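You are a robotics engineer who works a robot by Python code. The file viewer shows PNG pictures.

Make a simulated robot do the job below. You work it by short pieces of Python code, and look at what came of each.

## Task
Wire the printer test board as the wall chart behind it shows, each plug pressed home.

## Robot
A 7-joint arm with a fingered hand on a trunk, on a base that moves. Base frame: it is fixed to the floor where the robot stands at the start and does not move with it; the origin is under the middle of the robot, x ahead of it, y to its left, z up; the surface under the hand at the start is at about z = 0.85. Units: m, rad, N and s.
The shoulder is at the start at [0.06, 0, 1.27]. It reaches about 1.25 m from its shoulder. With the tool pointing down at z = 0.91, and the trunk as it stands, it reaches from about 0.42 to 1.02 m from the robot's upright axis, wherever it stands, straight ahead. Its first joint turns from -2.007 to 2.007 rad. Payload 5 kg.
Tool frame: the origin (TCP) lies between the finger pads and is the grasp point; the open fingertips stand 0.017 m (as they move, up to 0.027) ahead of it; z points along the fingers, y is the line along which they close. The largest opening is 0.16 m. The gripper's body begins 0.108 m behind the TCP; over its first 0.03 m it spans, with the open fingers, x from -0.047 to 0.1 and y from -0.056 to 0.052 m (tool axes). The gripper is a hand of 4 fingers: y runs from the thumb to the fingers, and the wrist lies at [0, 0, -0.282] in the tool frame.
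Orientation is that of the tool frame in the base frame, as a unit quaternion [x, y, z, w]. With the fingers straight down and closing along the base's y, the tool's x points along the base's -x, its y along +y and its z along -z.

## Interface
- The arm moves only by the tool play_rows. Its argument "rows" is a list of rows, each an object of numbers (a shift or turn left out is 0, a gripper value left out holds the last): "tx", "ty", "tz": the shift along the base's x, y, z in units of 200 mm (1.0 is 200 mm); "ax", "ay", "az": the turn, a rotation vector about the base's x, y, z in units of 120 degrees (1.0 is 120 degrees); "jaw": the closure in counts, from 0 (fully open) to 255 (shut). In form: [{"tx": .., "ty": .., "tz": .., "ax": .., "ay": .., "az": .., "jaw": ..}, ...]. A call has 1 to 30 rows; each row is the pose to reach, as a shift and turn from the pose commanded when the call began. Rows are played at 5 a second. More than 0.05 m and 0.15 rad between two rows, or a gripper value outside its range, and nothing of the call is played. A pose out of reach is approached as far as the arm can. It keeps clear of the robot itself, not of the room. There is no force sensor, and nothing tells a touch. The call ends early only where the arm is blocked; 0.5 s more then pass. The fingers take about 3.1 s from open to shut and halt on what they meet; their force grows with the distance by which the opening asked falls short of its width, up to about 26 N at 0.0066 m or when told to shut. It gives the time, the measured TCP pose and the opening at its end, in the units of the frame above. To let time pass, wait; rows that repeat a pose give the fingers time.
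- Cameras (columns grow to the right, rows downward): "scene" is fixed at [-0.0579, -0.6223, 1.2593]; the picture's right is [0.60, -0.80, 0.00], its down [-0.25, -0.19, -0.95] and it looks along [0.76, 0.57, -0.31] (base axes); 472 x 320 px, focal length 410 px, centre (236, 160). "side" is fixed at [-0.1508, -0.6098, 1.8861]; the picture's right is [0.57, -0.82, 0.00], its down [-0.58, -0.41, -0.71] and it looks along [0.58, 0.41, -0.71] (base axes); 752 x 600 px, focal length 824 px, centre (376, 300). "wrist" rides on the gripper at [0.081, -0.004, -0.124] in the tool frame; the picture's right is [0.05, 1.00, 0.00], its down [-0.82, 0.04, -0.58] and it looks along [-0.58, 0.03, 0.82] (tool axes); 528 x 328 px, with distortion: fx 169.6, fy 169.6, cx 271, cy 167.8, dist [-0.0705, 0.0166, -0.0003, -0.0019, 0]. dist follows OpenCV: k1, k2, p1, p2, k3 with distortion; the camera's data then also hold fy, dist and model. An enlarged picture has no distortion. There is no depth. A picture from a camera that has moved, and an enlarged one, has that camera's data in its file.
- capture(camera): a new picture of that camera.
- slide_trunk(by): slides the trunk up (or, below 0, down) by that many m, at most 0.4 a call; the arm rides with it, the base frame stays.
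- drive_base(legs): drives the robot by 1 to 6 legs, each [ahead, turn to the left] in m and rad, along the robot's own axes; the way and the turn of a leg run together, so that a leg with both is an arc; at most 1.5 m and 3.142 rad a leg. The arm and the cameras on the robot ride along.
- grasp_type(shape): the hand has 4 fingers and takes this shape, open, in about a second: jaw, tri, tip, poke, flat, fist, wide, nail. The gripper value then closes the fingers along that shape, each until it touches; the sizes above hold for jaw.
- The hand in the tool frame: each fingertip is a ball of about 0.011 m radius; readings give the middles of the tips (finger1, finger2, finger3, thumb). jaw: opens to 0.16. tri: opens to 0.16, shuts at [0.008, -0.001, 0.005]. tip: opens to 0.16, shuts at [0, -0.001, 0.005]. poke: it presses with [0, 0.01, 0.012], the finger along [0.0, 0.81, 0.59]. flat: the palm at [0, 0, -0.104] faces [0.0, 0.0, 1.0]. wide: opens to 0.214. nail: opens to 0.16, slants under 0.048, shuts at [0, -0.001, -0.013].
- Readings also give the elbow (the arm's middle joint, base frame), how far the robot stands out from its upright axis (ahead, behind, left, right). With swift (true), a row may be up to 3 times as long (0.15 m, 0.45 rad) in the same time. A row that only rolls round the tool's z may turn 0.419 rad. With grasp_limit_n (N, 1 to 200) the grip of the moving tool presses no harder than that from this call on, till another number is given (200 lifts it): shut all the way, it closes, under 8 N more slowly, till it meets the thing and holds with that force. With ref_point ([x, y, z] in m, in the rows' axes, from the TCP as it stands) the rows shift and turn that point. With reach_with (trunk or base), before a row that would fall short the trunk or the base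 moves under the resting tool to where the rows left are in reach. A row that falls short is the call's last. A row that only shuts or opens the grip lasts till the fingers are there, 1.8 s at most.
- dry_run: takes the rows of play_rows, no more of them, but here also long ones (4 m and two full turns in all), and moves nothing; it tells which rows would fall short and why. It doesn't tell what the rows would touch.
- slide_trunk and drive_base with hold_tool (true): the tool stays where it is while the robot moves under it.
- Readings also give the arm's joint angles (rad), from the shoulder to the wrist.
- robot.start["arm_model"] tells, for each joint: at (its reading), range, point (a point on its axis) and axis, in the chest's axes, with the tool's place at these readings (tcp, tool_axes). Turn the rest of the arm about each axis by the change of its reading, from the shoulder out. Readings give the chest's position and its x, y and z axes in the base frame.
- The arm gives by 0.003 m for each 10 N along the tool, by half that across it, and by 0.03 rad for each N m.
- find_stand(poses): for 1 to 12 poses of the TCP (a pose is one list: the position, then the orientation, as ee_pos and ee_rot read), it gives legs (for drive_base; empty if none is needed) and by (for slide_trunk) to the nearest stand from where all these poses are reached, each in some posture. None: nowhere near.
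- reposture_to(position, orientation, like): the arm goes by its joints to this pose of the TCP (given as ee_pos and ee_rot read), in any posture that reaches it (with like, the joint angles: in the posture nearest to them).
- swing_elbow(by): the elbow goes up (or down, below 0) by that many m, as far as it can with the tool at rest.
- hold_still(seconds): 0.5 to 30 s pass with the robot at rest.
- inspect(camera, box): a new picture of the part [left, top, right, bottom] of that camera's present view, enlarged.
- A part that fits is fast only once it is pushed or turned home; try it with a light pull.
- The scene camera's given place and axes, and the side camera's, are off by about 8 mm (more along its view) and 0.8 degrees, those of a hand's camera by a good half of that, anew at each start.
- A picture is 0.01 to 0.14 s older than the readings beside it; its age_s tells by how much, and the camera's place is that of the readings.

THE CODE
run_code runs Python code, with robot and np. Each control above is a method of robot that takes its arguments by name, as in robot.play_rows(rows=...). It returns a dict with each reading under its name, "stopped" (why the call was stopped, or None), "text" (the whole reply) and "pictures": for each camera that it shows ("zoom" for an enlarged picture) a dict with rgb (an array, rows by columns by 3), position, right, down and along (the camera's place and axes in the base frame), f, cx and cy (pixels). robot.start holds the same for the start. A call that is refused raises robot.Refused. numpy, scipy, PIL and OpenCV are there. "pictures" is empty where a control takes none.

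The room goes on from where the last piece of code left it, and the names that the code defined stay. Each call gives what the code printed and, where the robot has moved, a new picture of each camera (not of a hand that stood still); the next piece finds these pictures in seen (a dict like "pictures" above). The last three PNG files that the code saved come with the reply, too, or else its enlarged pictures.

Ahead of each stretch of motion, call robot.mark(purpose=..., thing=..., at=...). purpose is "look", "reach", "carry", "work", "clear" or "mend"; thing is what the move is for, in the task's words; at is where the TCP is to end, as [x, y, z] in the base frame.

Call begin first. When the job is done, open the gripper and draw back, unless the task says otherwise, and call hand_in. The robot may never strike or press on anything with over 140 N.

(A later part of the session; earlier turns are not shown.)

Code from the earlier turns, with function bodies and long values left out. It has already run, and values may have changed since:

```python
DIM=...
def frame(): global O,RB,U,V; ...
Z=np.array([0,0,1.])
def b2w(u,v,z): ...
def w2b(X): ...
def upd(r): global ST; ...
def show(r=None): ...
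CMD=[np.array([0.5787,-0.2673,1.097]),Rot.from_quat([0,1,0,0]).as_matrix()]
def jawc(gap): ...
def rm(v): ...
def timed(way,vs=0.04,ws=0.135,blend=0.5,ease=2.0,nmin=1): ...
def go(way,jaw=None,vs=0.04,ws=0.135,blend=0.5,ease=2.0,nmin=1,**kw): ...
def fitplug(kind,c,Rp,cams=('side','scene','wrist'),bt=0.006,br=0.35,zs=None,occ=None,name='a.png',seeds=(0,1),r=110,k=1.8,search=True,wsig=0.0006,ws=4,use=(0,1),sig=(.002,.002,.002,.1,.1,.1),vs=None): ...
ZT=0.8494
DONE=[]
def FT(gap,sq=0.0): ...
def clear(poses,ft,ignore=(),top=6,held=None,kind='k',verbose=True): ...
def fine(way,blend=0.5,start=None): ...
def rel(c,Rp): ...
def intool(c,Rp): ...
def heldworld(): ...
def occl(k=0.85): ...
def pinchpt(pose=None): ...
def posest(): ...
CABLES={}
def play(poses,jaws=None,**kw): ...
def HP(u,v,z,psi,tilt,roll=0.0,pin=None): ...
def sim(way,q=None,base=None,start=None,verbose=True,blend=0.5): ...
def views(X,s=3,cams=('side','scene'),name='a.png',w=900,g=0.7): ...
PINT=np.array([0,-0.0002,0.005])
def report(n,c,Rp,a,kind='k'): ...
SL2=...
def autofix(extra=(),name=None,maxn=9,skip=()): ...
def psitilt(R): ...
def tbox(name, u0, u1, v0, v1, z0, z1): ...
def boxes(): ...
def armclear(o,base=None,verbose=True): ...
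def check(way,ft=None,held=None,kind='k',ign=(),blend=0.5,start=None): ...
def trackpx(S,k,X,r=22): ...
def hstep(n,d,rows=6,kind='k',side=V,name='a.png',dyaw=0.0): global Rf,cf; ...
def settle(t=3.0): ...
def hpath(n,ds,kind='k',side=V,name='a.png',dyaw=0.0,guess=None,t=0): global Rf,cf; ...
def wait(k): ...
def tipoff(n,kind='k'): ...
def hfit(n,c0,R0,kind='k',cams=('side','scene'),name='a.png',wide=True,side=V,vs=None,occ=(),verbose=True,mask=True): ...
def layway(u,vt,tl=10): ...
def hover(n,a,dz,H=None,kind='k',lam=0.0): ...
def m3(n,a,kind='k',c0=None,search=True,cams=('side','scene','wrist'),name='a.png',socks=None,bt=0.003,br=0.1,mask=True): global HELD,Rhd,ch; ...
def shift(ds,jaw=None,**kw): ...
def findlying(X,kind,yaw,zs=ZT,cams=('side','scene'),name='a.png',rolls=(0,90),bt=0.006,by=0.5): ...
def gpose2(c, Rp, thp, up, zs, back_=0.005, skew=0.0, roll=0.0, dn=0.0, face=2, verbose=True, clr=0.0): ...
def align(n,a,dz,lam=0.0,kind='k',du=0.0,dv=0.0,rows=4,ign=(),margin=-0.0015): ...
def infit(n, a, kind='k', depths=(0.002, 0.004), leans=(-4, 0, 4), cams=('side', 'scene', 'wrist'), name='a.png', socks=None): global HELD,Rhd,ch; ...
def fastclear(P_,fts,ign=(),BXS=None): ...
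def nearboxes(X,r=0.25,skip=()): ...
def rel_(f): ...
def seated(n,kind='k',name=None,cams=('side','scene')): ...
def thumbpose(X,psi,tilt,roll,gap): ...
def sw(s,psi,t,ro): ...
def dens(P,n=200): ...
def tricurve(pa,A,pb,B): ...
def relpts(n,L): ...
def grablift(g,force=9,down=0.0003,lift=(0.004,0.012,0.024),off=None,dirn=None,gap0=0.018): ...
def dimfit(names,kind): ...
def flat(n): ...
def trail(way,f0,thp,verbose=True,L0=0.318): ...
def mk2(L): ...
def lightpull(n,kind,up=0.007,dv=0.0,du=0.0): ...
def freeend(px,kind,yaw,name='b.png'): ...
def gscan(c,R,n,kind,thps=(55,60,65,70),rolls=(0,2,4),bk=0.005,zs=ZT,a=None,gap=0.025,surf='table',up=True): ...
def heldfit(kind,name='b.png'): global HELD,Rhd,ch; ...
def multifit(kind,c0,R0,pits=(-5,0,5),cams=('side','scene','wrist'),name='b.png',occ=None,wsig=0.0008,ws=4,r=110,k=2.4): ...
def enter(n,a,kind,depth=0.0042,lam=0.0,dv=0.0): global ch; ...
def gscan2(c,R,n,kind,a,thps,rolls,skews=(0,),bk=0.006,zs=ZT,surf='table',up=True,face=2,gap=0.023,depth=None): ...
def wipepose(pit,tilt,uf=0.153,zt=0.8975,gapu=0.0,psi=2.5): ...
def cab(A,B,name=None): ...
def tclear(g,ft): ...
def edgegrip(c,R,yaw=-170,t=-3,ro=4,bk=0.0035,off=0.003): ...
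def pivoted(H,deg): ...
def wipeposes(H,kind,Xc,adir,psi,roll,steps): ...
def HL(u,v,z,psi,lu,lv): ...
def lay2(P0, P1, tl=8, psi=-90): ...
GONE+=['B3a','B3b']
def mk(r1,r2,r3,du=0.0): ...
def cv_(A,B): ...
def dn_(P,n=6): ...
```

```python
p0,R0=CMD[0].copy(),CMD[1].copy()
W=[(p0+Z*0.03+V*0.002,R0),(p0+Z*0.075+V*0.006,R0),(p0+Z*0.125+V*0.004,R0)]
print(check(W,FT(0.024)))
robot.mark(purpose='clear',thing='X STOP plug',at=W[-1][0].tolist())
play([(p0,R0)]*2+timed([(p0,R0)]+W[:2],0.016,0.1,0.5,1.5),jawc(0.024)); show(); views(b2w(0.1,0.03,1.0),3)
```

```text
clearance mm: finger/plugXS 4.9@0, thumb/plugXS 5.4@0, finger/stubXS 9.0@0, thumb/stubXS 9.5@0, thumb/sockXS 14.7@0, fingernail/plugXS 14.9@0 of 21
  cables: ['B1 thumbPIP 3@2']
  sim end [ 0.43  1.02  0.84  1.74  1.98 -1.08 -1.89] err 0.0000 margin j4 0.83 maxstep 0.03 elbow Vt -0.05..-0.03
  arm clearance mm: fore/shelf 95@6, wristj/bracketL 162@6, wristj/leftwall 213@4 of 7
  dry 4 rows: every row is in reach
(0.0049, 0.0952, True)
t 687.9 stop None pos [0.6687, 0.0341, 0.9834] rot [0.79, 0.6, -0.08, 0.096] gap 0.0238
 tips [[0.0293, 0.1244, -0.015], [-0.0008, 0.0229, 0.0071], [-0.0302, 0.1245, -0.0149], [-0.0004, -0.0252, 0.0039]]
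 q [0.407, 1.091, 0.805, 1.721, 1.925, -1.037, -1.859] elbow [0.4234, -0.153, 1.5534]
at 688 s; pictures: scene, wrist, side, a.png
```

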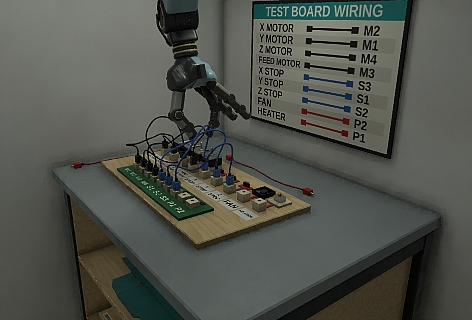

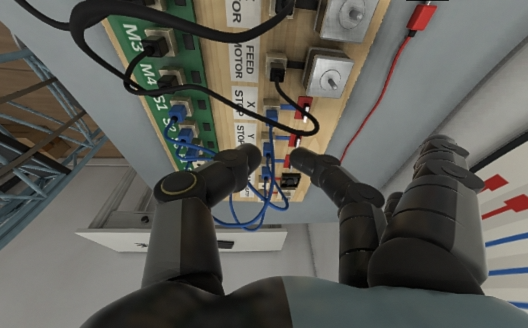

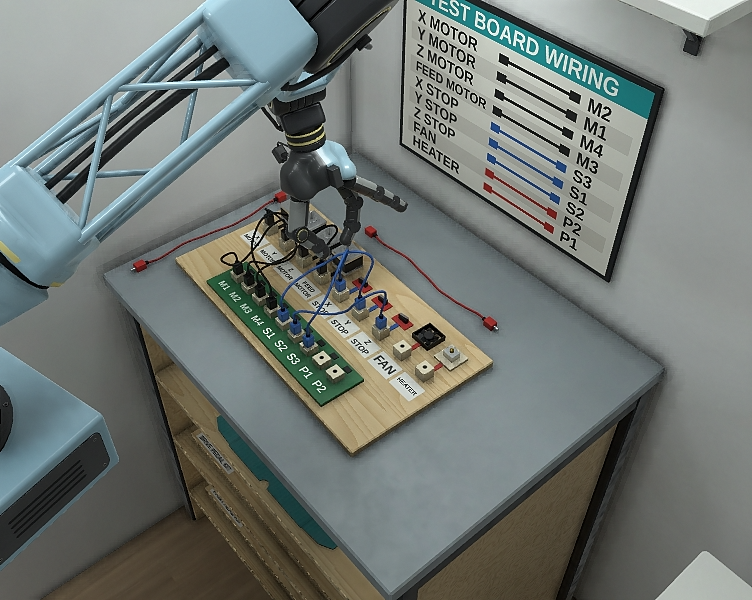

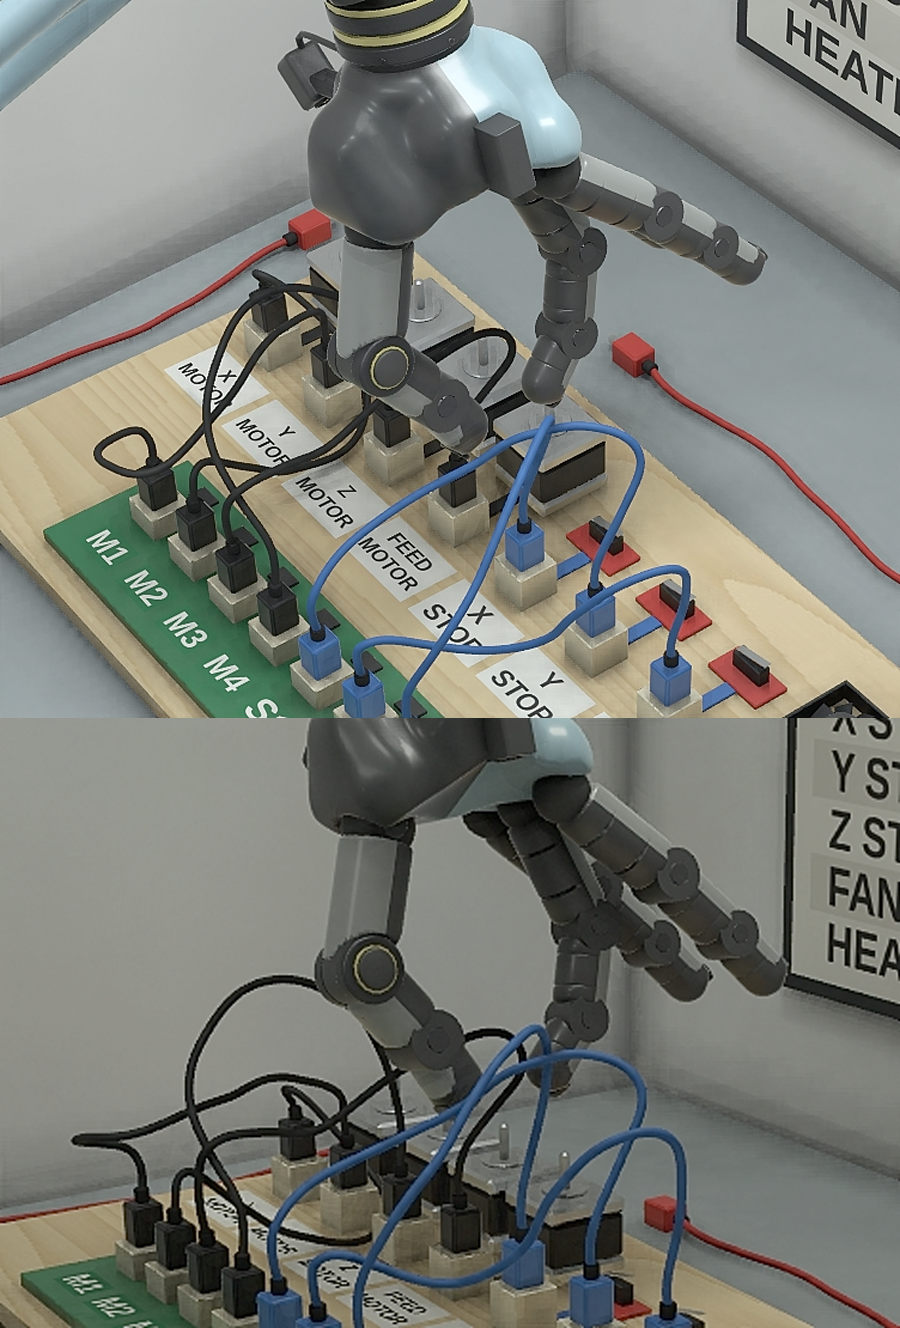

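```python
KIND={n:'k' for n in ['M1','M2','M3','M4','XM','YM','ZM','FM']}; KIND.update({n:'b' for n in ['S1','S2','S3','XS','YS','ZS']}); KIND.update({n:'r' for n in ['P1','P2','FAN','HEAT']})
for n in DONE: seated(n,KIND[n])
cR,RR=flat('R1b'); print(w2b(cR).round(4))
gscan2(cR,RR,'P1','r',V,(35,40,45,50,55),(0,2,4),skews=(0,),up=False,bk=0.005,gap=0.024)
print(SL2)
```

```text
M2   proud -0.2 mm, foot off [ 0.1 -0.2], top leans u -0.2 v -0.3 deg [(77, 0.95), (39, 0.9)]
  XM   proud 0.6 mm, foot off [0.  0.2], top leans u -1.7 v -0.4 deg [(73, 0.7), (44, 0.91)]
  M1   proud -0.3 mm, foot off [-0.1 -0.3], top leans u -0.3 v 1.2 deg [(76, 0.86), (38, 1.0)]
  YM   proud 0.1 mm, foot off [ 0.1 -0.2], top leans u 0.3 v 1.1 deg [(41, 1.0), (50, 0.76)]
  M4   proud -0.1 mm, foot off [-0.  -0.2], top leans u -0.8 v -1.1 deg [(79, 0.96), (42, 0.9)]
  M3   proud -0.1 mm, foot off [-0.  -0.2], top leans u -1.0 v -0.5 deg [(77, 0.94), (40, 0.9)]
  FM   proud -0.1 mm, foot off [ 0.  -0.3], top leans u 0.3 v 0.5 deg [(77, 0.83), (51, 0.98)]
  S1   proud -0.2 mm, foot off [ 0. -0.], top leans u -0.9 v 0.1 deg [(81, 0.98), (46, 1.0)]
  YS   proud -0.3 mm, foot off [ 0. -0.], top leans u -0.6 v -0.4 deg [(79, 0.85), (56, 1.0)]
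  ZM   proud 0.1 mm, foot off [-0.3 -0.1], top leans u -1.2 v -2.8 deg [(48, 0.77), (51, 0.76)]
  S2   proud -0.3 mm, foot off [-0.1 -0. ], top leans u -0.1 v 0.7 deg [(83, 0.9), (48, 1.0)]
  ZS   proud -0.3 mm, foot off [0.4 0.1], top leans u -0.7 v -1.9 deg [(81, 0.98), (60, 0.92)]
  S3   proud -0.2 mm, foot off [0.1 0.1], top leans u -0.3 v -1.9 deg [(82, 0.93), (61, 0.97)]
  XS   proud -0.2 mm, foot off [-0.1 -0. ], top leans u -0.8 v -2.1 deg [(78, 0.99), (55, 0.82)]
uvz [ 0.2847 -0.2005  0.8562] yaw(board),pitch,roll [-89.8  -0.1  -0. ] low 0.8493 wcam [0. 0. 0.] sd [0.2  0.12 0.18] [0.5 0.5 0.7] [(93, 0.84), (61, 0.93)] 1s
[ 0.2847 -0.2005  0.8563]
35 0 0 off 8.4 [ 90. -35.   0.] ['idle/table 2.5', 'thumb/lyingR1b 4.5', 'thumbDIP/board 10.2'] | sock [-90.  55.   0.] fingernail/sockP1 3.5
35 0 2 off 8.9 [ 90. -35.   2.] ['thumb/lyingR1b 4.4', 'idle/table 7.2', 'thumbDIP/board 9.6'] | sock [-92.  55.   0.] fingernail/sockP1 3.7
35 0 4 off 9.9 [ 90. -35.   4.] ['thumb/lyingR1b 4.4', 'thumbDIP/board 9.3', 'idle/table 12.5'] | sock [-94.  55.   0.] fingernail/sockP1 4.0
40 0 0 off 8.1 [ 90. -40.   0.] ['idle/table -0.9', 'thumb/lyingR1b 4.4', 'thumbDIP/board 9.5'] | sock [-90.  50.  -0.] fingernail/sockP1 3.2
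40 0 2 off 8.7 [ 90. -40.   2.] ['idle/table 4.0', 'thumb/lyingR1b 4.4', 'thumbDIP/board 9.1'] | sock [-92.  50.  -0.] fingernail/sockP1 3.4
40 0 4 off 9.7 [ 90. -40.   4.] ['thumb/lyingR1b 4.4', 'thumbDIP/board 9.0', 'idle/table 9.3'] | sock [-94.  50.  -0.] fingernail/sockP1 3.6
45 0 0 off 7.6 [ 90. -45.  -0.] ['idle/table -4.4', 'thumb/lyingR1b 4.4', 'thumbDIP/board 8.9'] | sock [-90.  45.  -0.] fingernail/sockP1 2.9
45 0 2 off 8.5 [ 90. -45.   2.] ['idle/table 0.7', 'thumb/lyingR1b 4.4', 'thumbDIP/board 8.0'] | sock [-92.  45.  -0.] fingernail/sockP1 3.1
45 0 4 off 9.5 [ 90. -45.   4.] ['thumb/lyingR1b 4.4', 'idle/table 6.1', 'thumbDIP/board 7.3'] | sock [-94.  45.   0.] fingernail/sockP1 3.3
50 0 0 off 7.3 [ 90. -50.  -0.] ['idle/table -7.7', 'thumb/lyingR1b 4.3', 'thumbDIP/board 7.0'] | sock [-90.  40.  -0.] fingernail/sockP1 2.8
50 0 2 off 8.1 [ 90. -50.   2.] ['idle/table -2.6', 'thumb/lyingR1b 4.3', 'thumbDIP/board 6.3'] | sock [-92.  40.  -0.] fingernail/sockP1 2.9
50 0 4 off 9.1 [ 90. -50.   4.] ['idle/table 2.8', 'thumb/lyingR1b 4.3', 'thumbDIP/board 5.8'] | sock [-94.  40.   0.] fingernail/sockP1 3.1
55 0 0 off 6.8 [ 90. -55.   0.] ['idle/table -11.1', 'thumb/lyingR1b 4.3', 'thumbDIP/board 5.6'] | sock [-90.  35.  -0.] fingernail/sockP1 2.7
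55 0 2 off 7.6 [ 90. -55.   2.] ['idle/table -5.9', 'thumb/lyingR1b 4.3', 'thumbDIP/board 5.1'] | sock [-92.  35.  -0.] fingernail/sockP1 2.8
55 0 4 off 8.7 [ 90. -55.   4.] ['idle/table -0.5', 'thumb/lyingR1b 4.3', 'thumbDIP/board 4.9'] | sock [-94.  35.   0.] fingernail/sockP1 2.9
{'k': {2: (0.0087, 0.0082), 1: (0.0123, 0.0118)}, 'b': {2: (0.0055, 0.0047), 1: (0.013, 0.0116)}, 'r': {2: (0.0065, 0.0055), 1: (0.0065, 0.0055)}}
at 688 s; pictures: 2600_zoom.png, 2601_zoom.png, 2602_zoom.png
```

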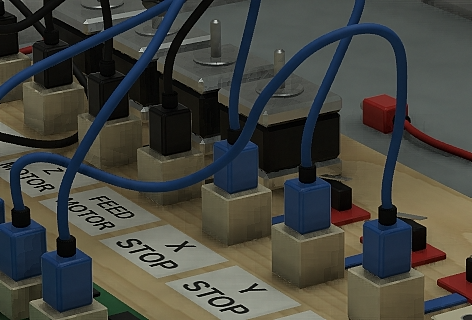

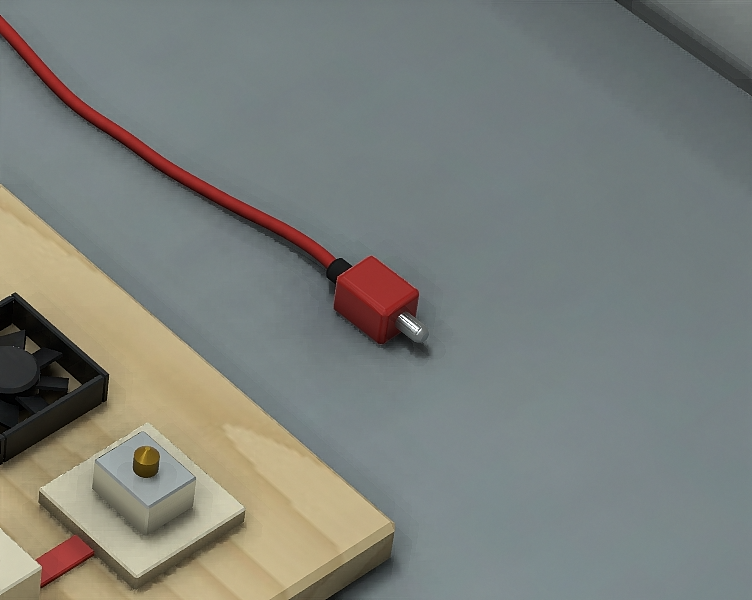

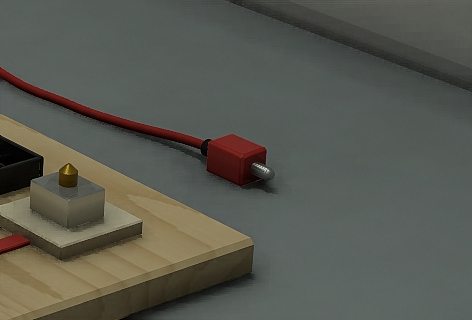

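```python
CABLES['B3']=dn_([b2w(*x) for x in [(0,-0.072,0.912),(0.003,-0.071,0.935),(0.03,-0.058,0.96),(0.06,-0.045,0.98),(0.09,-0.035,1.0),(0.112,-0.024,1.008),(0.12,-0.012,0.99),(0.118,-0.003,0.95),(0.117,0,0.912)]])
g=gpose2(cR,RR,40,False,ZT,0.004,0,1.0); pre=(g[0]+Z*0.022,g[1])
p0,R0=CMD[0].copy(),CMD[1].copy()
W=[(p0+Z*0.055,R0),HP(0.21,-0.06,1.03,90,-25,2,PINT),HP(0.275,-0.185,0.95,90,-39,1,PINT),pre]
print(check(W,FT(0.024))); o=sim(W,verbose=False)
WC=[(g[0]+Z*0.03,g[1]),HL(0.29,-0.21,0.96,90,-8,36),HL(0.295,-0.25,1.05,90,-26,26),HL(0.285,-0.33,1.12,80,-36,18),HL(0.20,-0.40,1.155,45,-28,12),HL(0.06,-0.41,1.16,-5,-10,10),HL(-0.03,-0.36,1.15,-50,0,12),HL(-0.02,-0.25,1.07,-80,0,18),HL(-0.002,-0.16,0.96,-88,0,26)]
o2=sim([g]+WC,o[-1,:7]); armclear(o2); print(o2[::6,:7].round(2))
def trl(WC,start,f,L0=0.325,st=8):
    T=np.array([w2b(p+R@PINT) for p,R in fine(WC,0.5,start=start)]); f=np.array(f,float); out=[]
    for q in T:
        h=q[2]-ZT-0.01; r=np.sqrt(max(L0**2-h*h,0.03**2)); d=q[:2]-f; n=np.linalg.norm(d)
        if n>r: f=q[:2]-d/n*r
        out.append(np.r_[q,f,np.degrees(np.arctan2(*(f-q[:2])[::-1]))])
    print(np.array(out)[::st].round(3))
np.set_printoptions(suppress=True); trl(WC,g,(0.272,0.115),0.315,10); clear(fine(WC,0.5,start=g),FT(0.011,0.63),ignore=[('','lyingR1b')])
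```

```text
pinch 15.2 over surface, 8.3 off axis psi,tilt,roll [ 90.2 -40.    1. ]
  clearance mm: thumb/lyingR1b 16.7@63, finger/lyingR1b 17.2@63, fingernail/lyingR1b 17.4@63, idle/chart 21.0@61, thumbnail/table 22.1@63, fingernail/table 22.6@63 of 64
  cables: []
  sim end [ 0.32  1.4   0.54  1.12  1.81 -1.32 -2.19] err 0.0000 margin j6 0.66 maxstep 0.04 elbow Vt -0.05..-0.01
  arm clearance mm: fore/shelf 60@8, wristj/chart 87@19, wristj/backwall 94@19 of 20
  dry 10 rows: every row is in reach
(0.0167, 0.0599, True)
  sim end [ 0.21  0.86  0.31  2.07  2.03 -0.75  1.31] err 0.0000 margin j4 0.31 maxstep 0.13 elbow Vt -0.22..0.03
  arm clearance mm: fore/shelf 71@9, wristj/chart 87@0, wristj/backwall 94@0 of 63
[[ 0.32  1.42  0.54  1.1   1.81 -1.32 -2.19]
 [ 0.46  1.13  0.57  1.47  1.7  -1.1  -2.01]
 [ 0.69  0.88  0.59  1.8   1.4  -0.75 -1.65]
 [ 0.91  0.74  0.66  1.93  1.39 -0.57 -1.35]
 [ 1.05  0.66  0.72  1.99  1.65 -0.52 -1.23]
 [ 1.12  0.6   0.76  2.05  1.91 -0.58 -1.08]
 [ 1.16  0.55  0.77  2.11  2.12 -0.63 -0.85]
 [ 1.11  0.48  0.71  2.18  2.25 -0.66 -0.5 ]
 [ 0.95  0.46  0.62  2.24  2.29 -0.67 -0.02]
 [ 0.6   0.56  0.45  2.24  2.16 -0.66  0.71]
 [ 0.29  0.78  0.33  2.13  2.04 -0.72  1.2 ]]
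[[  0.285  -0.197   0.871   0.272   0.115  92.326]
 [  0.288  -0.204   0.93    0.273   0.103  92.794]
 [  0.291  -0.222   0.986   0.275   0.066  93.356]
 [  0.293  -0.249   1.039   0.278   0.009  93.386]
 [  0.29   -0.289   1.084   0.282  -0.068  92.173]
 [  0.275  -0.333   1.12    0.282  -0.156  87.693]
 [  0.238  -0.369   1.139   0.272  -0.229  76.303]
 [  0.195  -0.393   1.152   0.249  -0.288  62.736]
 [  0.15   -0.404   1.157   0.221  -0.328  46.71 ]
 [  0.104  -0.407   1.158   0.188  -0.354  32.022]
 [  0.061  -0.402   1.158   0.155  -0.369  19.215]
 [  0.023  -0.389   1.156   0.129  -0.375   7.323]
 [ -0.009  -0.368   1.15    0.113  -0.376  -3.976]
 [ -0.025  -0.328   1.126   0.113  -0.376 -19.324]
 [ -0.023  -0.28    1.091   0.113  -0.376 -35.51 ]
 [ -0.017  -0.236   1.051   0.113  -0.376 -47.233]
 [ -0.009  -0.198   1.006   0.113  -0.376 -55.615]
 [ -0.002  -0.16    0.96    0.113  -0.376 -62.031]]
  clearance mm: idle/table -1.3@0, thumbnail/table 6.0@0, fingernail/table 6.5@0, thumb/table 9.5@0, finger/table 10.4@0, idleDIP/table 13.0@0 of 171
at 688 s; pictures: scene, wrist, side
```

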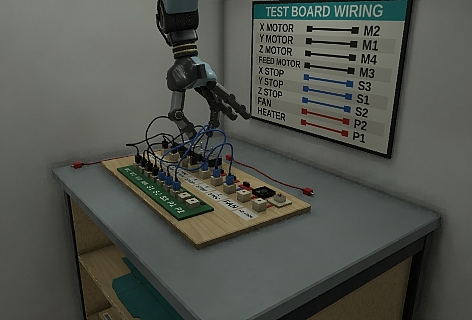

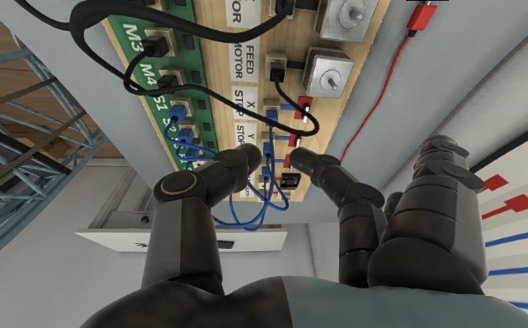

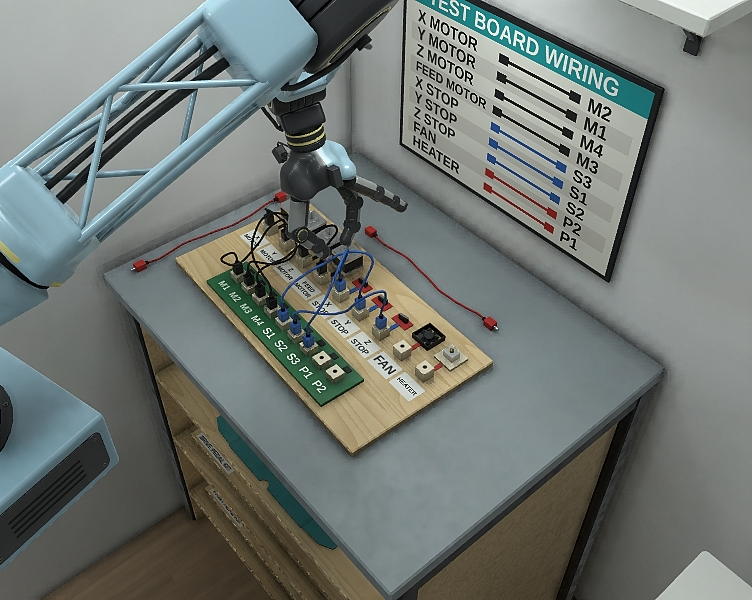

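```python
robot.mark(purpose='reach',thing='red lead for HEATER',at=pre[0].tolist())
go(W,jawc(0.025),vs=0.035,ws=0.12); show()
autofix(maxn=4); cR,RR=fitplug('r',cR,RR,cams=('side','scene','wrist'),search=False,occ=occl(),name='a.png',sig=(.002,.002,.0003,.01,.01,.1)); rel(cR,RR); print((posest()@RB*1e3).round(1))
```

```text
t 690.9 stop None pos [0.7678, -0.2118, 0.8929] rot [0.759, 0.555, -0.272, 0.205] gap 0.0238
 tips [[0.0293, 0.1244, -0.015], [-0.0008, 0.0229, 0.0071], [-0.0302, 0.1245, -0.0149], [-0.0004, -0.0252, 0.0039]]
 q [0.323, 1.4, 0.539, 1.108, 1.824, -1.326, -2.201] elbow [0.4741, -0.1371, 1.3988]
  no socket for wrist fix
uvz [ 0.2846 -0.2006  0.8563] yaw(board),pitch,roll [-88.6   0.5  -0.2] low 0.8493 wcam [-0.3  0.  -0.6] sd [0.19 0.15 0.17] [0.5 0.5 0.5] [(87, 0.79), (61, 0.9), (79, 0.87)] 3s
  finger, thumb in plug frame [-0.6 23.1 31.1] [ -4.1 -24.9  32.6]
[ 0.1 -0.9  1.5]
at 691 s; pictures: scene, wrist, side, a.png
```

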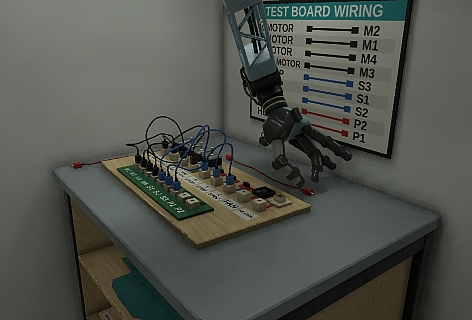

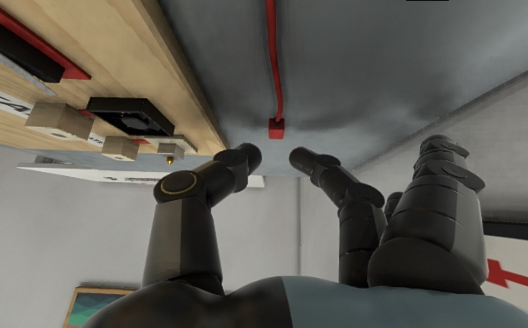

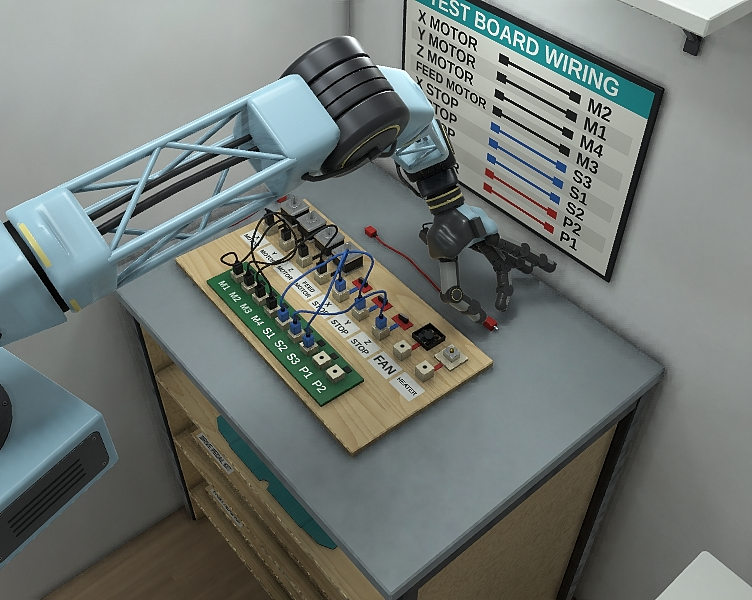

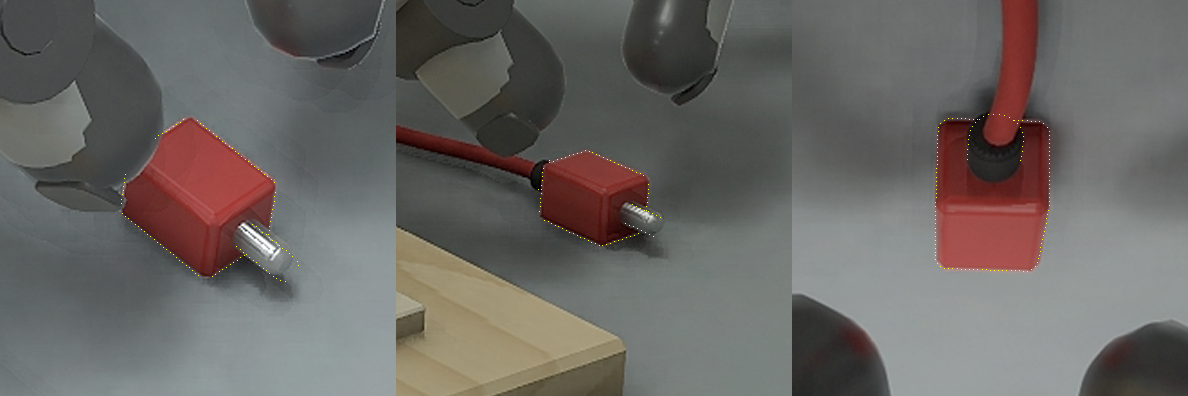

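```python
g=gpose2(cR,RR,40,False,ZT,0.0045,0,1.0)
robot.mark(purpose='reach',thing='red lead for HEATER',at=g[0].tolist())
grablift(g,force=6,down=0.0009,lift=(0.005,0.016,0.03)); GONE+=['R1a','R1b']
c0=cR+Z*0.03; ch,Rhd=multifit('r',c0,RR,(-8,0,5),name='a.png'); rel(ch,Rhd); HELD=intool(ch,Rhd); print('thetap',np.degrees(np.arcsin(HELD[1][2,0])),HELD[1][:,0])
```

```text
pinch 15.1 over surface, 8.2 off axis psi,tilt,roll [ 91.4 -39.5   0.8]
  off [ 0.1 -0.9  1.5]
  at grasp rel. plan [0.1 0.3 1.6] in tool [-0.8  0.2 -1.5]
t 694.2 stop None pos [0.7682, -0.2124, 0.8946] rot [0.753, 0.564, -0.266, 0.208] gap 0.0128
 tips [[0.0296, 0.1049, -0.0006], [0.0002, 0.0148, 0.0058], [-0.0307, 0.1048, 0.0003], [-0.0001, -0.0206, 0.0044]]
 q [0.328, 1.386, 0.545, 1.134, 1.812, -1.312, -2.203] elbow [0.4689, -0.1394, 1.4063]
  uvz [ 0.2836 -0.2015  0.8826] ypr [-90.1  -4.7   3.8] [(76, 0.72), (48, 0.65), (84, 0.6)] [136, 65, 52] wcam [-1.1 -0.1 -0.1]
  finger, thumb in plug frame [-5.  17.9  7.6] [ -4.8 -17.4  10.7]
thetap 34.74112683008469 [-0.8215 -0.0207  0.5699]
at 694 s; pictures: scene, wrist, side, a.png
```

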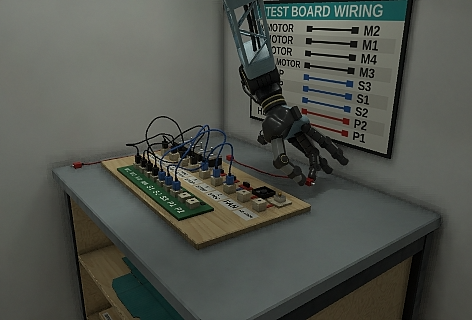

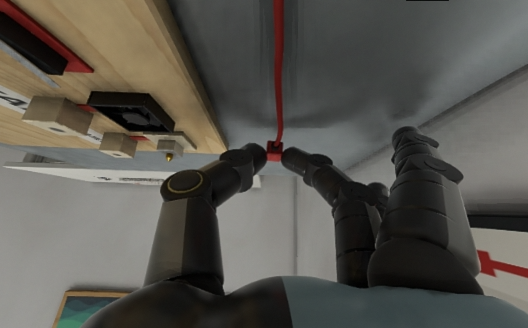

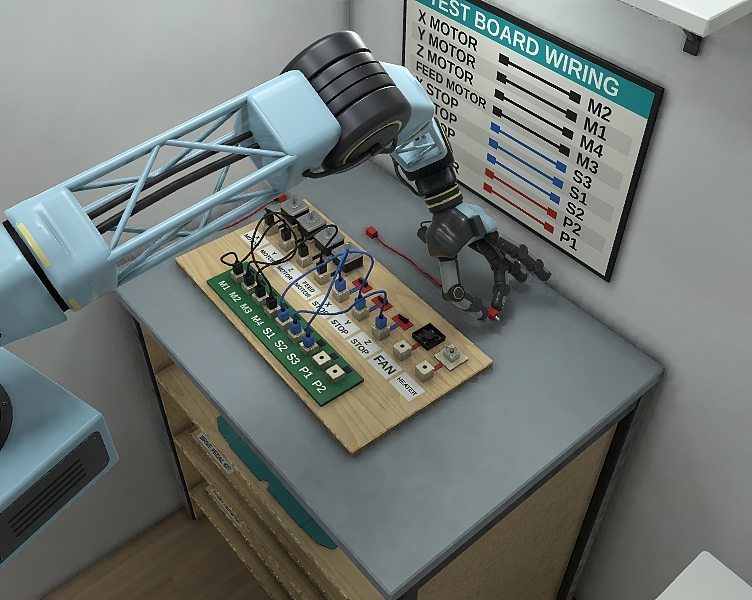

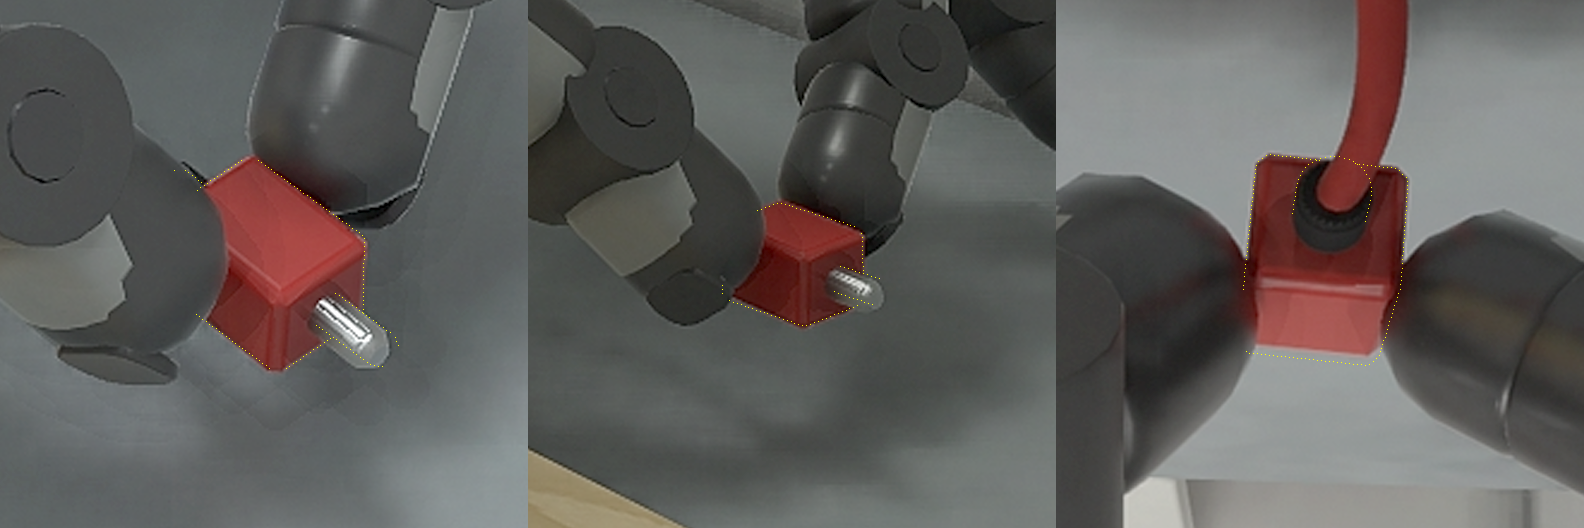

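```python
WC=[HL(0.29,-0.22,0.95,90,-6,36),HL(0.30,-0.29,1.03,90,-22,28),HL(0.295,-0.38,1.085,80,-30,20),HL(0.21,-0.43,1.115,48,-20,14),HL(0.07,-0.425,1.12,5,-2,10),HL(-0.04,-0.385,1.115,-35,4,6),HL(-0.035,-0.27,1.06,-72,0,10),HL(-0.004,-0.165,0.96,-88,0,24)]
r=check(WC,FT(0.012,0.63),ign=[('','lyingR1')]); print(r); o2=sim(WC,verbose=False); print(o2[::6,:7].round(2))
trl(WC,tuple(CMD),(0.272,0.112),0.31,10)
print([int(np.degrees(np.arcsin(-(R@HELD[1][:,0])[2]))) for p,R in WC])
```

```text
clearance mm: idle/table 26.5@0, idle/chart 28.5@18 of 160
  cables: []
  sim end [ 0.06  0.82  0.09  2.09  2.19 -0.58  1.17] err 0.0000 margin j4 0.29 maxstep 0.14 elbow Vt -0.24..0.08
  arm clearance mm: fore/shelf 70@8, wristj/chart 94@0, wristj/backwall 101@0 of 59
  dry 31 rows: every row is in reach
(0.0265, 0.0701, True)
[[ 0.36  1.34  0.55  1.19  1.8  -1.28 -2.18]
 [ 0.55  1.07  0.57  1.55  1.64 -0.99 -1.99]
 [ 0.79  0.89  0.59  1.76  1.46 -0.68 -1.72]
 [ 0.96  0.81  0.66  1.83  1.68 -0.62 -1.59]
 [ 1.05  0.74  0.7   1.9   1.93 -0.67 -1.43]
 [ 1.1   0.69  0.71  1.97  2.14 -0.75 -1.21]
 [ 1.11  0.61  0.68  2.07  2.3  -0.74 -0.91]
 [ 1.05  0.54  0.61  2.19  2.39 -0.66 -0.51]
 [ 0.78  0.53  0.44  2.26  2.36 -0.53  0.09]
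 [ 0.29  0.66  0.17  2.22  2.19 -0.49  0.86]]
[[  0.285  -0.198   0.898   0.272   0.11   92.398]
 [  0.29   -0.223   0.951   0.274   0.072  93.16 ]
 [  0.296  -0.261   0.997   0.277   0.016  93.794]
 [  0.298  -0.305   1.037   0.282  -0.051  93.698]
 [  0.295  -0.354   1.069   0.286  -0.127  92.238]
 [  0.267  -0.397   1.095   0.285  -0.196  84.776]
 [  0.222  -0.419   1.109   0.276  -0.243  73.175]
 [  0.172  -0.428   1.116   0.26   -0.278  59.691]
 [  0.12   -0.427   1.118   0.239  -0.305  45.695]
 [  0.068  -0.42    1.119   0.21   -0.327  33.031]
 [  0.019  -0.407   1.118   0.179  -0.343  21.617]
 [ -0.02   -0.384   1.112   0.157  -0.35   10.763]
 [ -0.037  -0.344   1.095   0.157  -0.35   -1.641]
 [ -0.035  -0.293   1.07    0.157  -0.35  -16.432]
 [ -0.027  -0.246   1.035   0.157  -0.35  -29.591]
 [ -0.015  -0.203   0.996   0.157  -0.35  -40.598]]
[-1, 5, 16, 34, 35, 34, 44, 58]
at 694 s; pictures: scene, wrist, side
```

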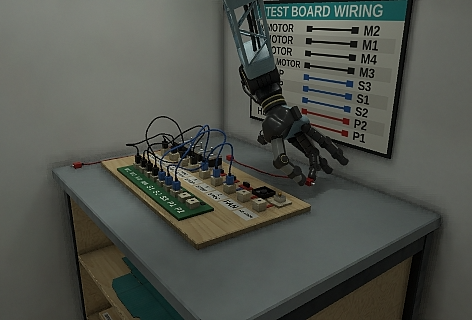

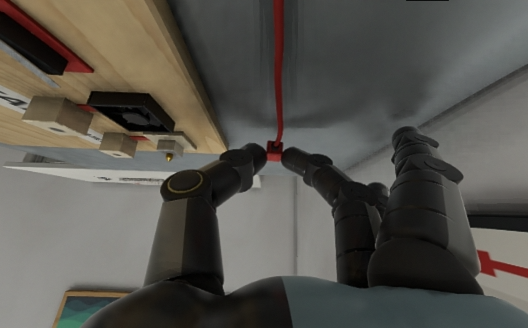

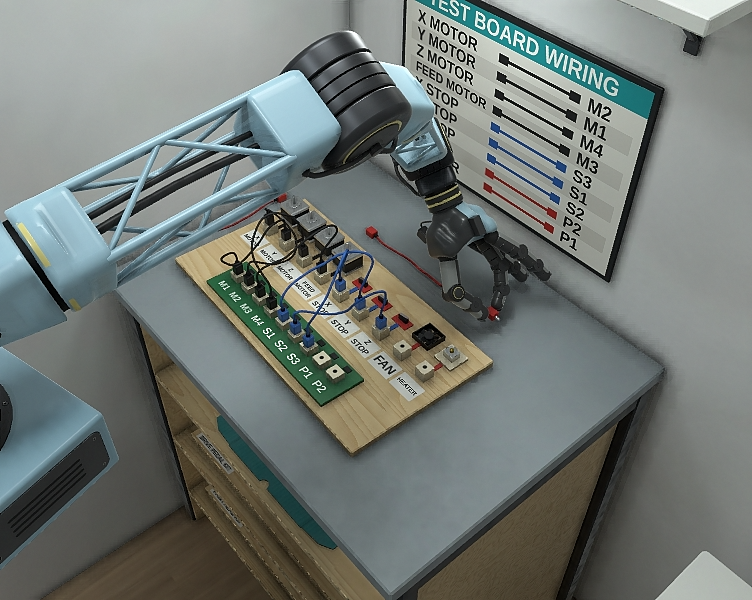

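```python
WC=[HL(0.29,-0.22,0.95,90,-6,36),HL(0.30,-0.29,1.03,90,-22,28),HL(0.295,-0.38,1.085,80,-30,20),HL(0.21,-0.43,1.115,48,-20,14),HL(0.07,-0.425,1.125,5,-2,10),HL(-0.07,-0.385,1.125,-35,4,8),HL(-0.05,-0.255,1.065,-70,0,12),HL(-0.003,-0.15,0.955,-86,0,26)]
r=check(WC,FT(0.012,0.63),ign=[('','lyingR1')]); print(r); assert r[2] and r[1]>0.04
robot.mark(purpose='carry',thing='red plug to P1',at=WC[-1][0].tolist())
go(WC,255,vs=0.042,ws=0.14,ease=2.5,grasp_limit_n=5.5); show(); views(b2w(0.03,-0.22,0.92),2.2)
```

```text
clearance mm: idle/table 26.5@0, idle/chart 28.5@18 of 163
  cables: []
  sim end [ 0.07  0.85  0.16  2.07  2.14 -0.66  1.21] err 0.0000 margin j4 0.25 maxstep 0.14 elbow Vt -0.24..0.08
  arm clearance mm: wristj/shelf 70@22, wristj/chart 94@0, wristj/backwall 101@0 of 59
  dry 31 rows: every row is in reach
(0.0265, 0.07, True)
t 702.2 stop None pos [0.5075, -0.0841, 0.9596] rot [-0.605, 0.764, -0.129, -0.184] gap 0.0116
 tips [[0.0297, 0.1007, 0.0014], [0.0001, 0.0143, 0.006], [-0.0302, 0.101, 0.0018], [0.0004, -0.0205, 0.004]]
 q [0.347, 0.922, 0.489, 2.065, 1.904, -0.883, 1.36] elbow [0.3969, -0.123, 1.625]
at 703 s; pictures: scene, wrist, side, a.png
```

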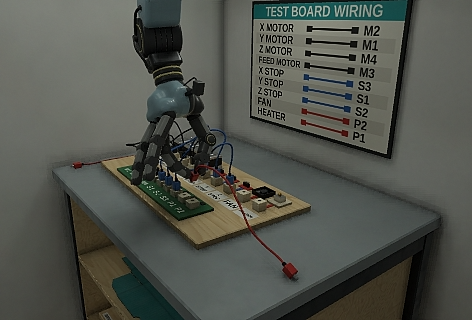

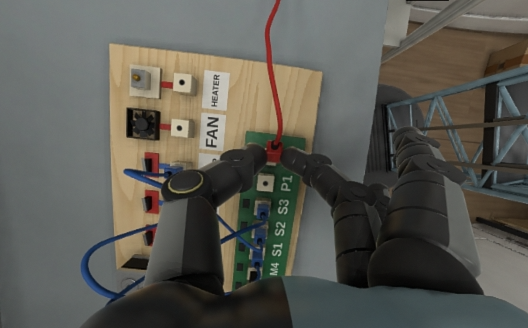

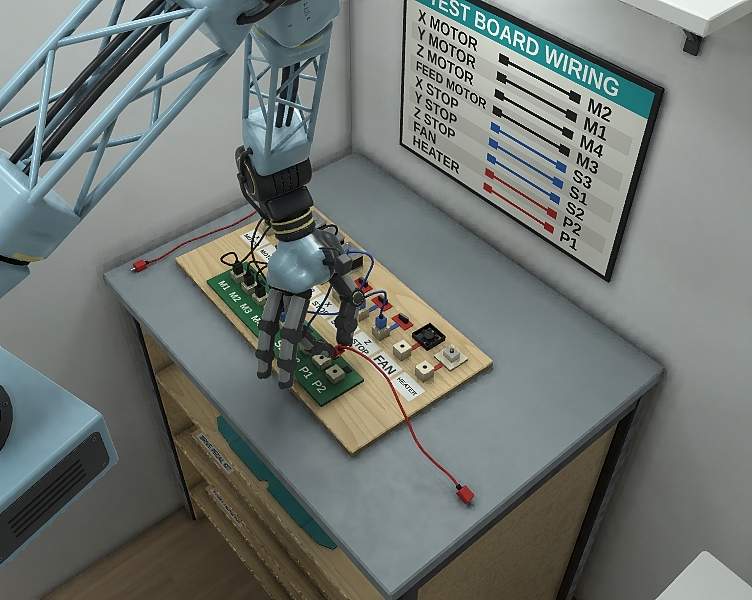

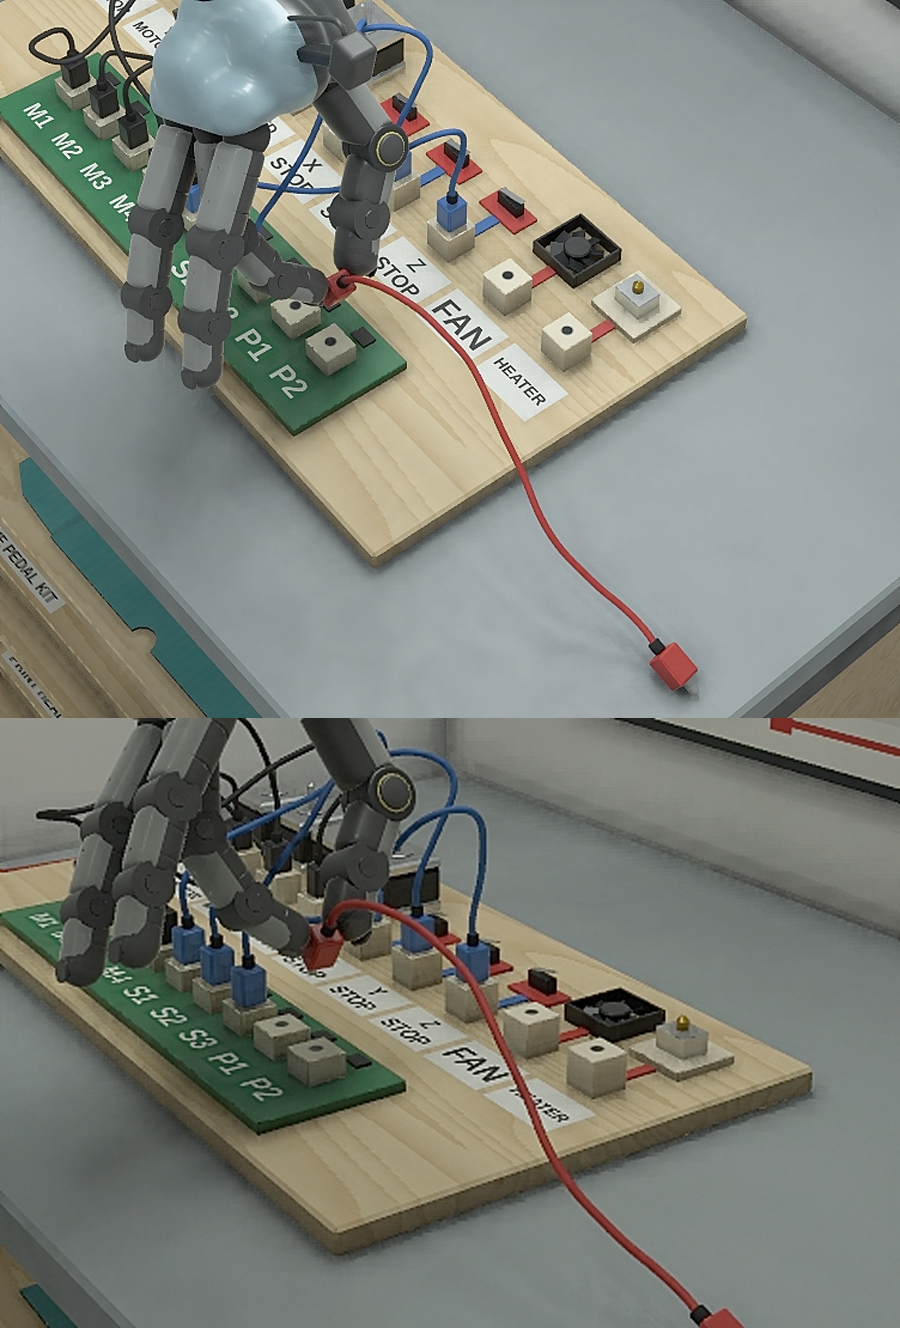

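```python
autofix(maxn=4); c0,R0=heldworld(); ch,Rhd=multifit('r',c0,R0,(-20,-12,-5,2),name='a.png'); rel(ch,Rhd); HELD=intool(ch,Rhd); print('thetap',np.degrees(np.arcsin(HELD[1][2,0])),HELD[1][:,0]); report('P1',ch,Rhd,V,'r'); print(ST['clock'], DIM['r'])
```

```text
wrist fix [0.45 0.75 0.04] [-0.06  0.06 -0.08] {'P1': 0.01, 'FAN': 0.01, 'HEAT': 0.01}
  uvz [-0.0017 -0.1548  0.9445] ypr [95.3 59.1  6.5] [(75, 0.83), (60, 0.83), (92, 0.64)] [97, 145, 170, 169] wcam [ 0.2 -0.1 -0.3]
  finger, thumb in plug frame [-5.2 16.5  7.5] [ -6.2 -18.1  11.6]
thetap 33.26966039951811 [-0.836  -0.011   0.5486]
  tip - slot (u,v,z) mm [ -2.74 -36.29  40.89] side tilt 3.3 twist 0.3 lean 30.7 hand tilt 25.9
702.2 [0.02   0.0149 0.0138 0.011  0.0044 0.0044 0.0015 0.0008 0.0008]
at 703 s; pictures: a.png
```

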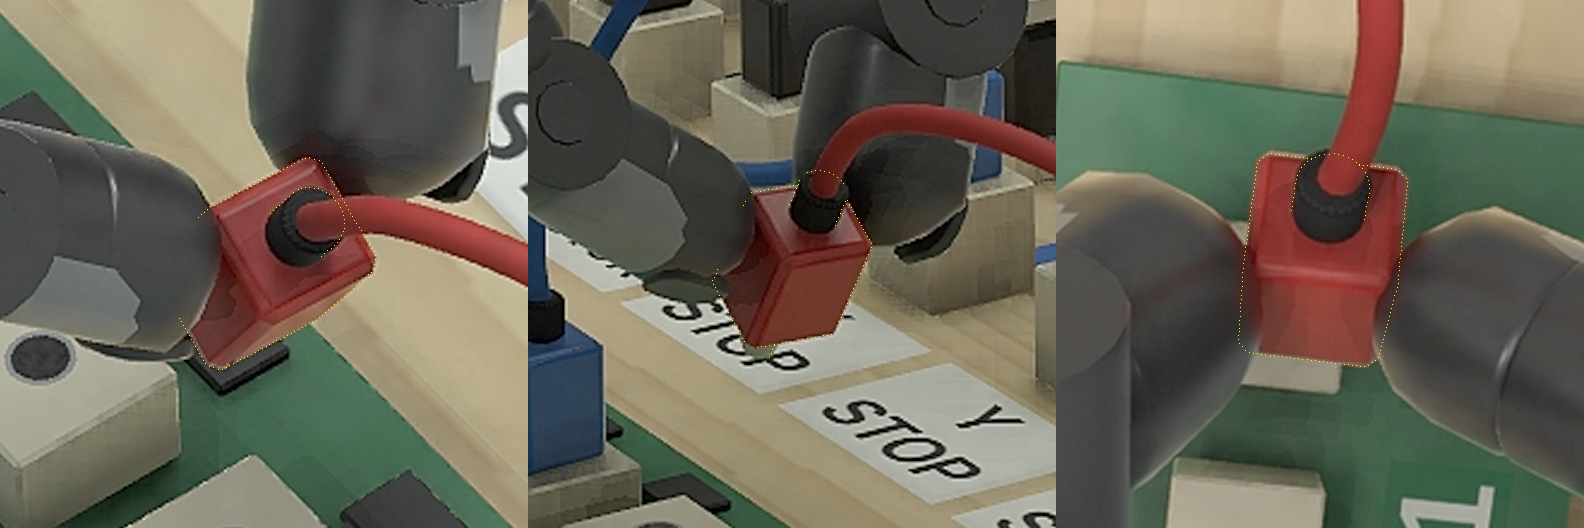

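```python
off=posest()
Ph=hover('P1',V,0.004,HELD,'r',lam=13); Ph=(Ph[0]-off,Ph[1]); print(np.round(psitilt(Ph[1]),1), w2b(pinchpt(Ph)).round(4),(off@RB*1e3).round(1))
W=[HP(-0.002,-0.125,0.93,-88,37,1,PINT),Ph]; r=check(W,held=HELD,kind='r'); print(r)
clear([hover('P1',V,-0.011,pivoted(HELD,13),'r')],FT(0.0095,1),top=5)
```

```text
[-85.6  43.8  -0.4] [-0.0014 -0.105   0.9178] [ 0.8  0.3 -0.2]
  clearance mm: HELD/sockP1 3.9@10, thumbDIP/stubS3 12.9@10, thumb/stubS3 16.6@10, HELD/sockP2 16.8@7, thumb/plugS3 17.1@10, fingernail/sockP1 18.2@10 of 11
  cables: ['B1 palm 10@10', 'B2 thumbmid 4@10', 'B3 thumbprox -11@10']
  sim end [ 0.07  1.1   0.4   1.9   1.91 -1.15  1.52] err 0.0000 margin j4 0.53 maxstep 0.06 elbow Vt 0.00..0.10
  arm clearance mm: wristj/stubM2 140@4, wristj/stubM3 141@4, wristj/stubM1 146@4 of 5
  dry 3 rows: every row is in reach
(0.0039, 0.1402, True)
  clearance mm: thumb/sockP1 4.3@0, fingernail/sockP1 4.8@0, thumb/plugS3 4.9@0, finger/sockP1 5.9@0, thumbDIP/plugS3 6.9@0 of 1
at 703 s; pictures: scene, wrist, side
```

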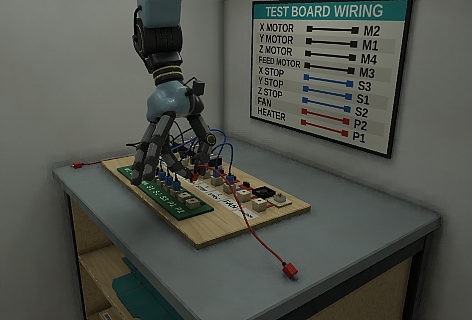

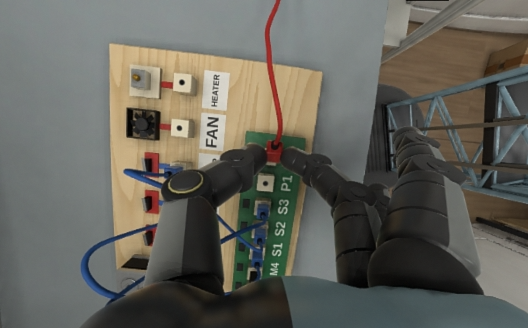

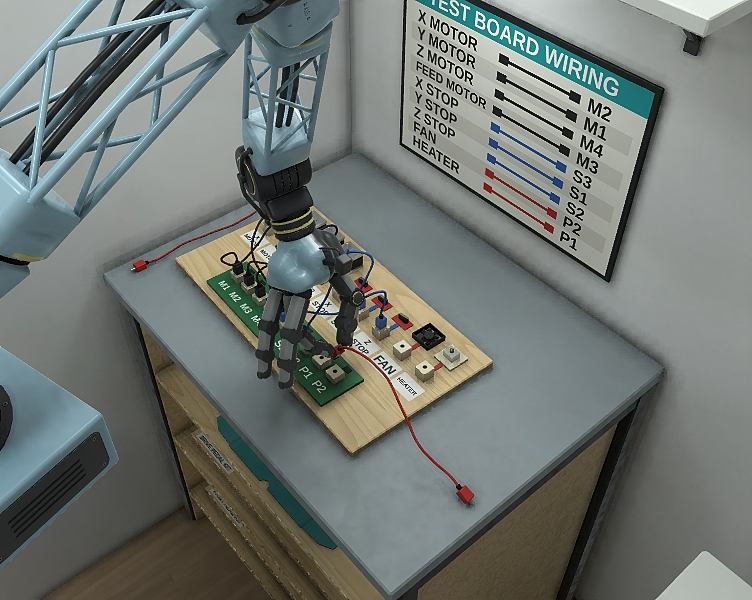

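```python
aR=rm(Z*np.radians(-6))@V
Ph=hover('P1',aR,0.0035,HELD,'r',lam=13); Ph=(Ph[0]-off,Ph[1]); print(np.round(psitilt(Ph[1]),1))
W=[HP(-0.002,-0.125,0.93,-90,37,1,PINT),Ph]
go(W,None,vs=0.02,ws=0.09,ease=1.5); show(); m3('P1',aR,'r',br=0.2)
```

```text
[-91.6  43.8  -0.4]
t 704.2 stop None pos [0.5221, -0.0387, 0.9204] rot [-0.538, 0.757, -0.219, -0.3] gap 0.011
 tips [[0.0305, 0.1111, -0.0035], [0.0002, 0.0148, 0.0061], [-0.0299, 0.1107, -0.0033], [-0.0004, -0.0189, 0.0034]]
 q [0.089, 1.108, 0.407, 1.85, 1.99, -1.178, 1.52] elbow [0.4578, -0.0248, 1.5365]
  wrist fix [ 0.7  -0.17 -0.89] [-0.01  0.02  0.  ] {'P2': 0.02, 'FAN': 0.03, 'HEAT': 0.02}
scores [np.float64(0.515)]
uvz [-0.0018 -0.112   0.9089] yaw(board),pitch,roll [81.4 75.2 -4. ] low 0.8883 wcam [-0.1 -0.  -0. ] sd [0.08 0.07 0.11] [0.5 0.4 0.4] [(74, 0.82), (70, 0.8), (141, 0.63)] 15s
  tip - slot (u,v,z) mm [-1.04  1.1   3.04] side tilt -1.0 twist -1.3 lean 14.7 hand tilt 43.8
  finger, thumb in plug frame [-5.5 16.5  7.8] [ -5.6 -17.   12.1]
at 704 s; pictures: scene, wrist, side, a.png
```

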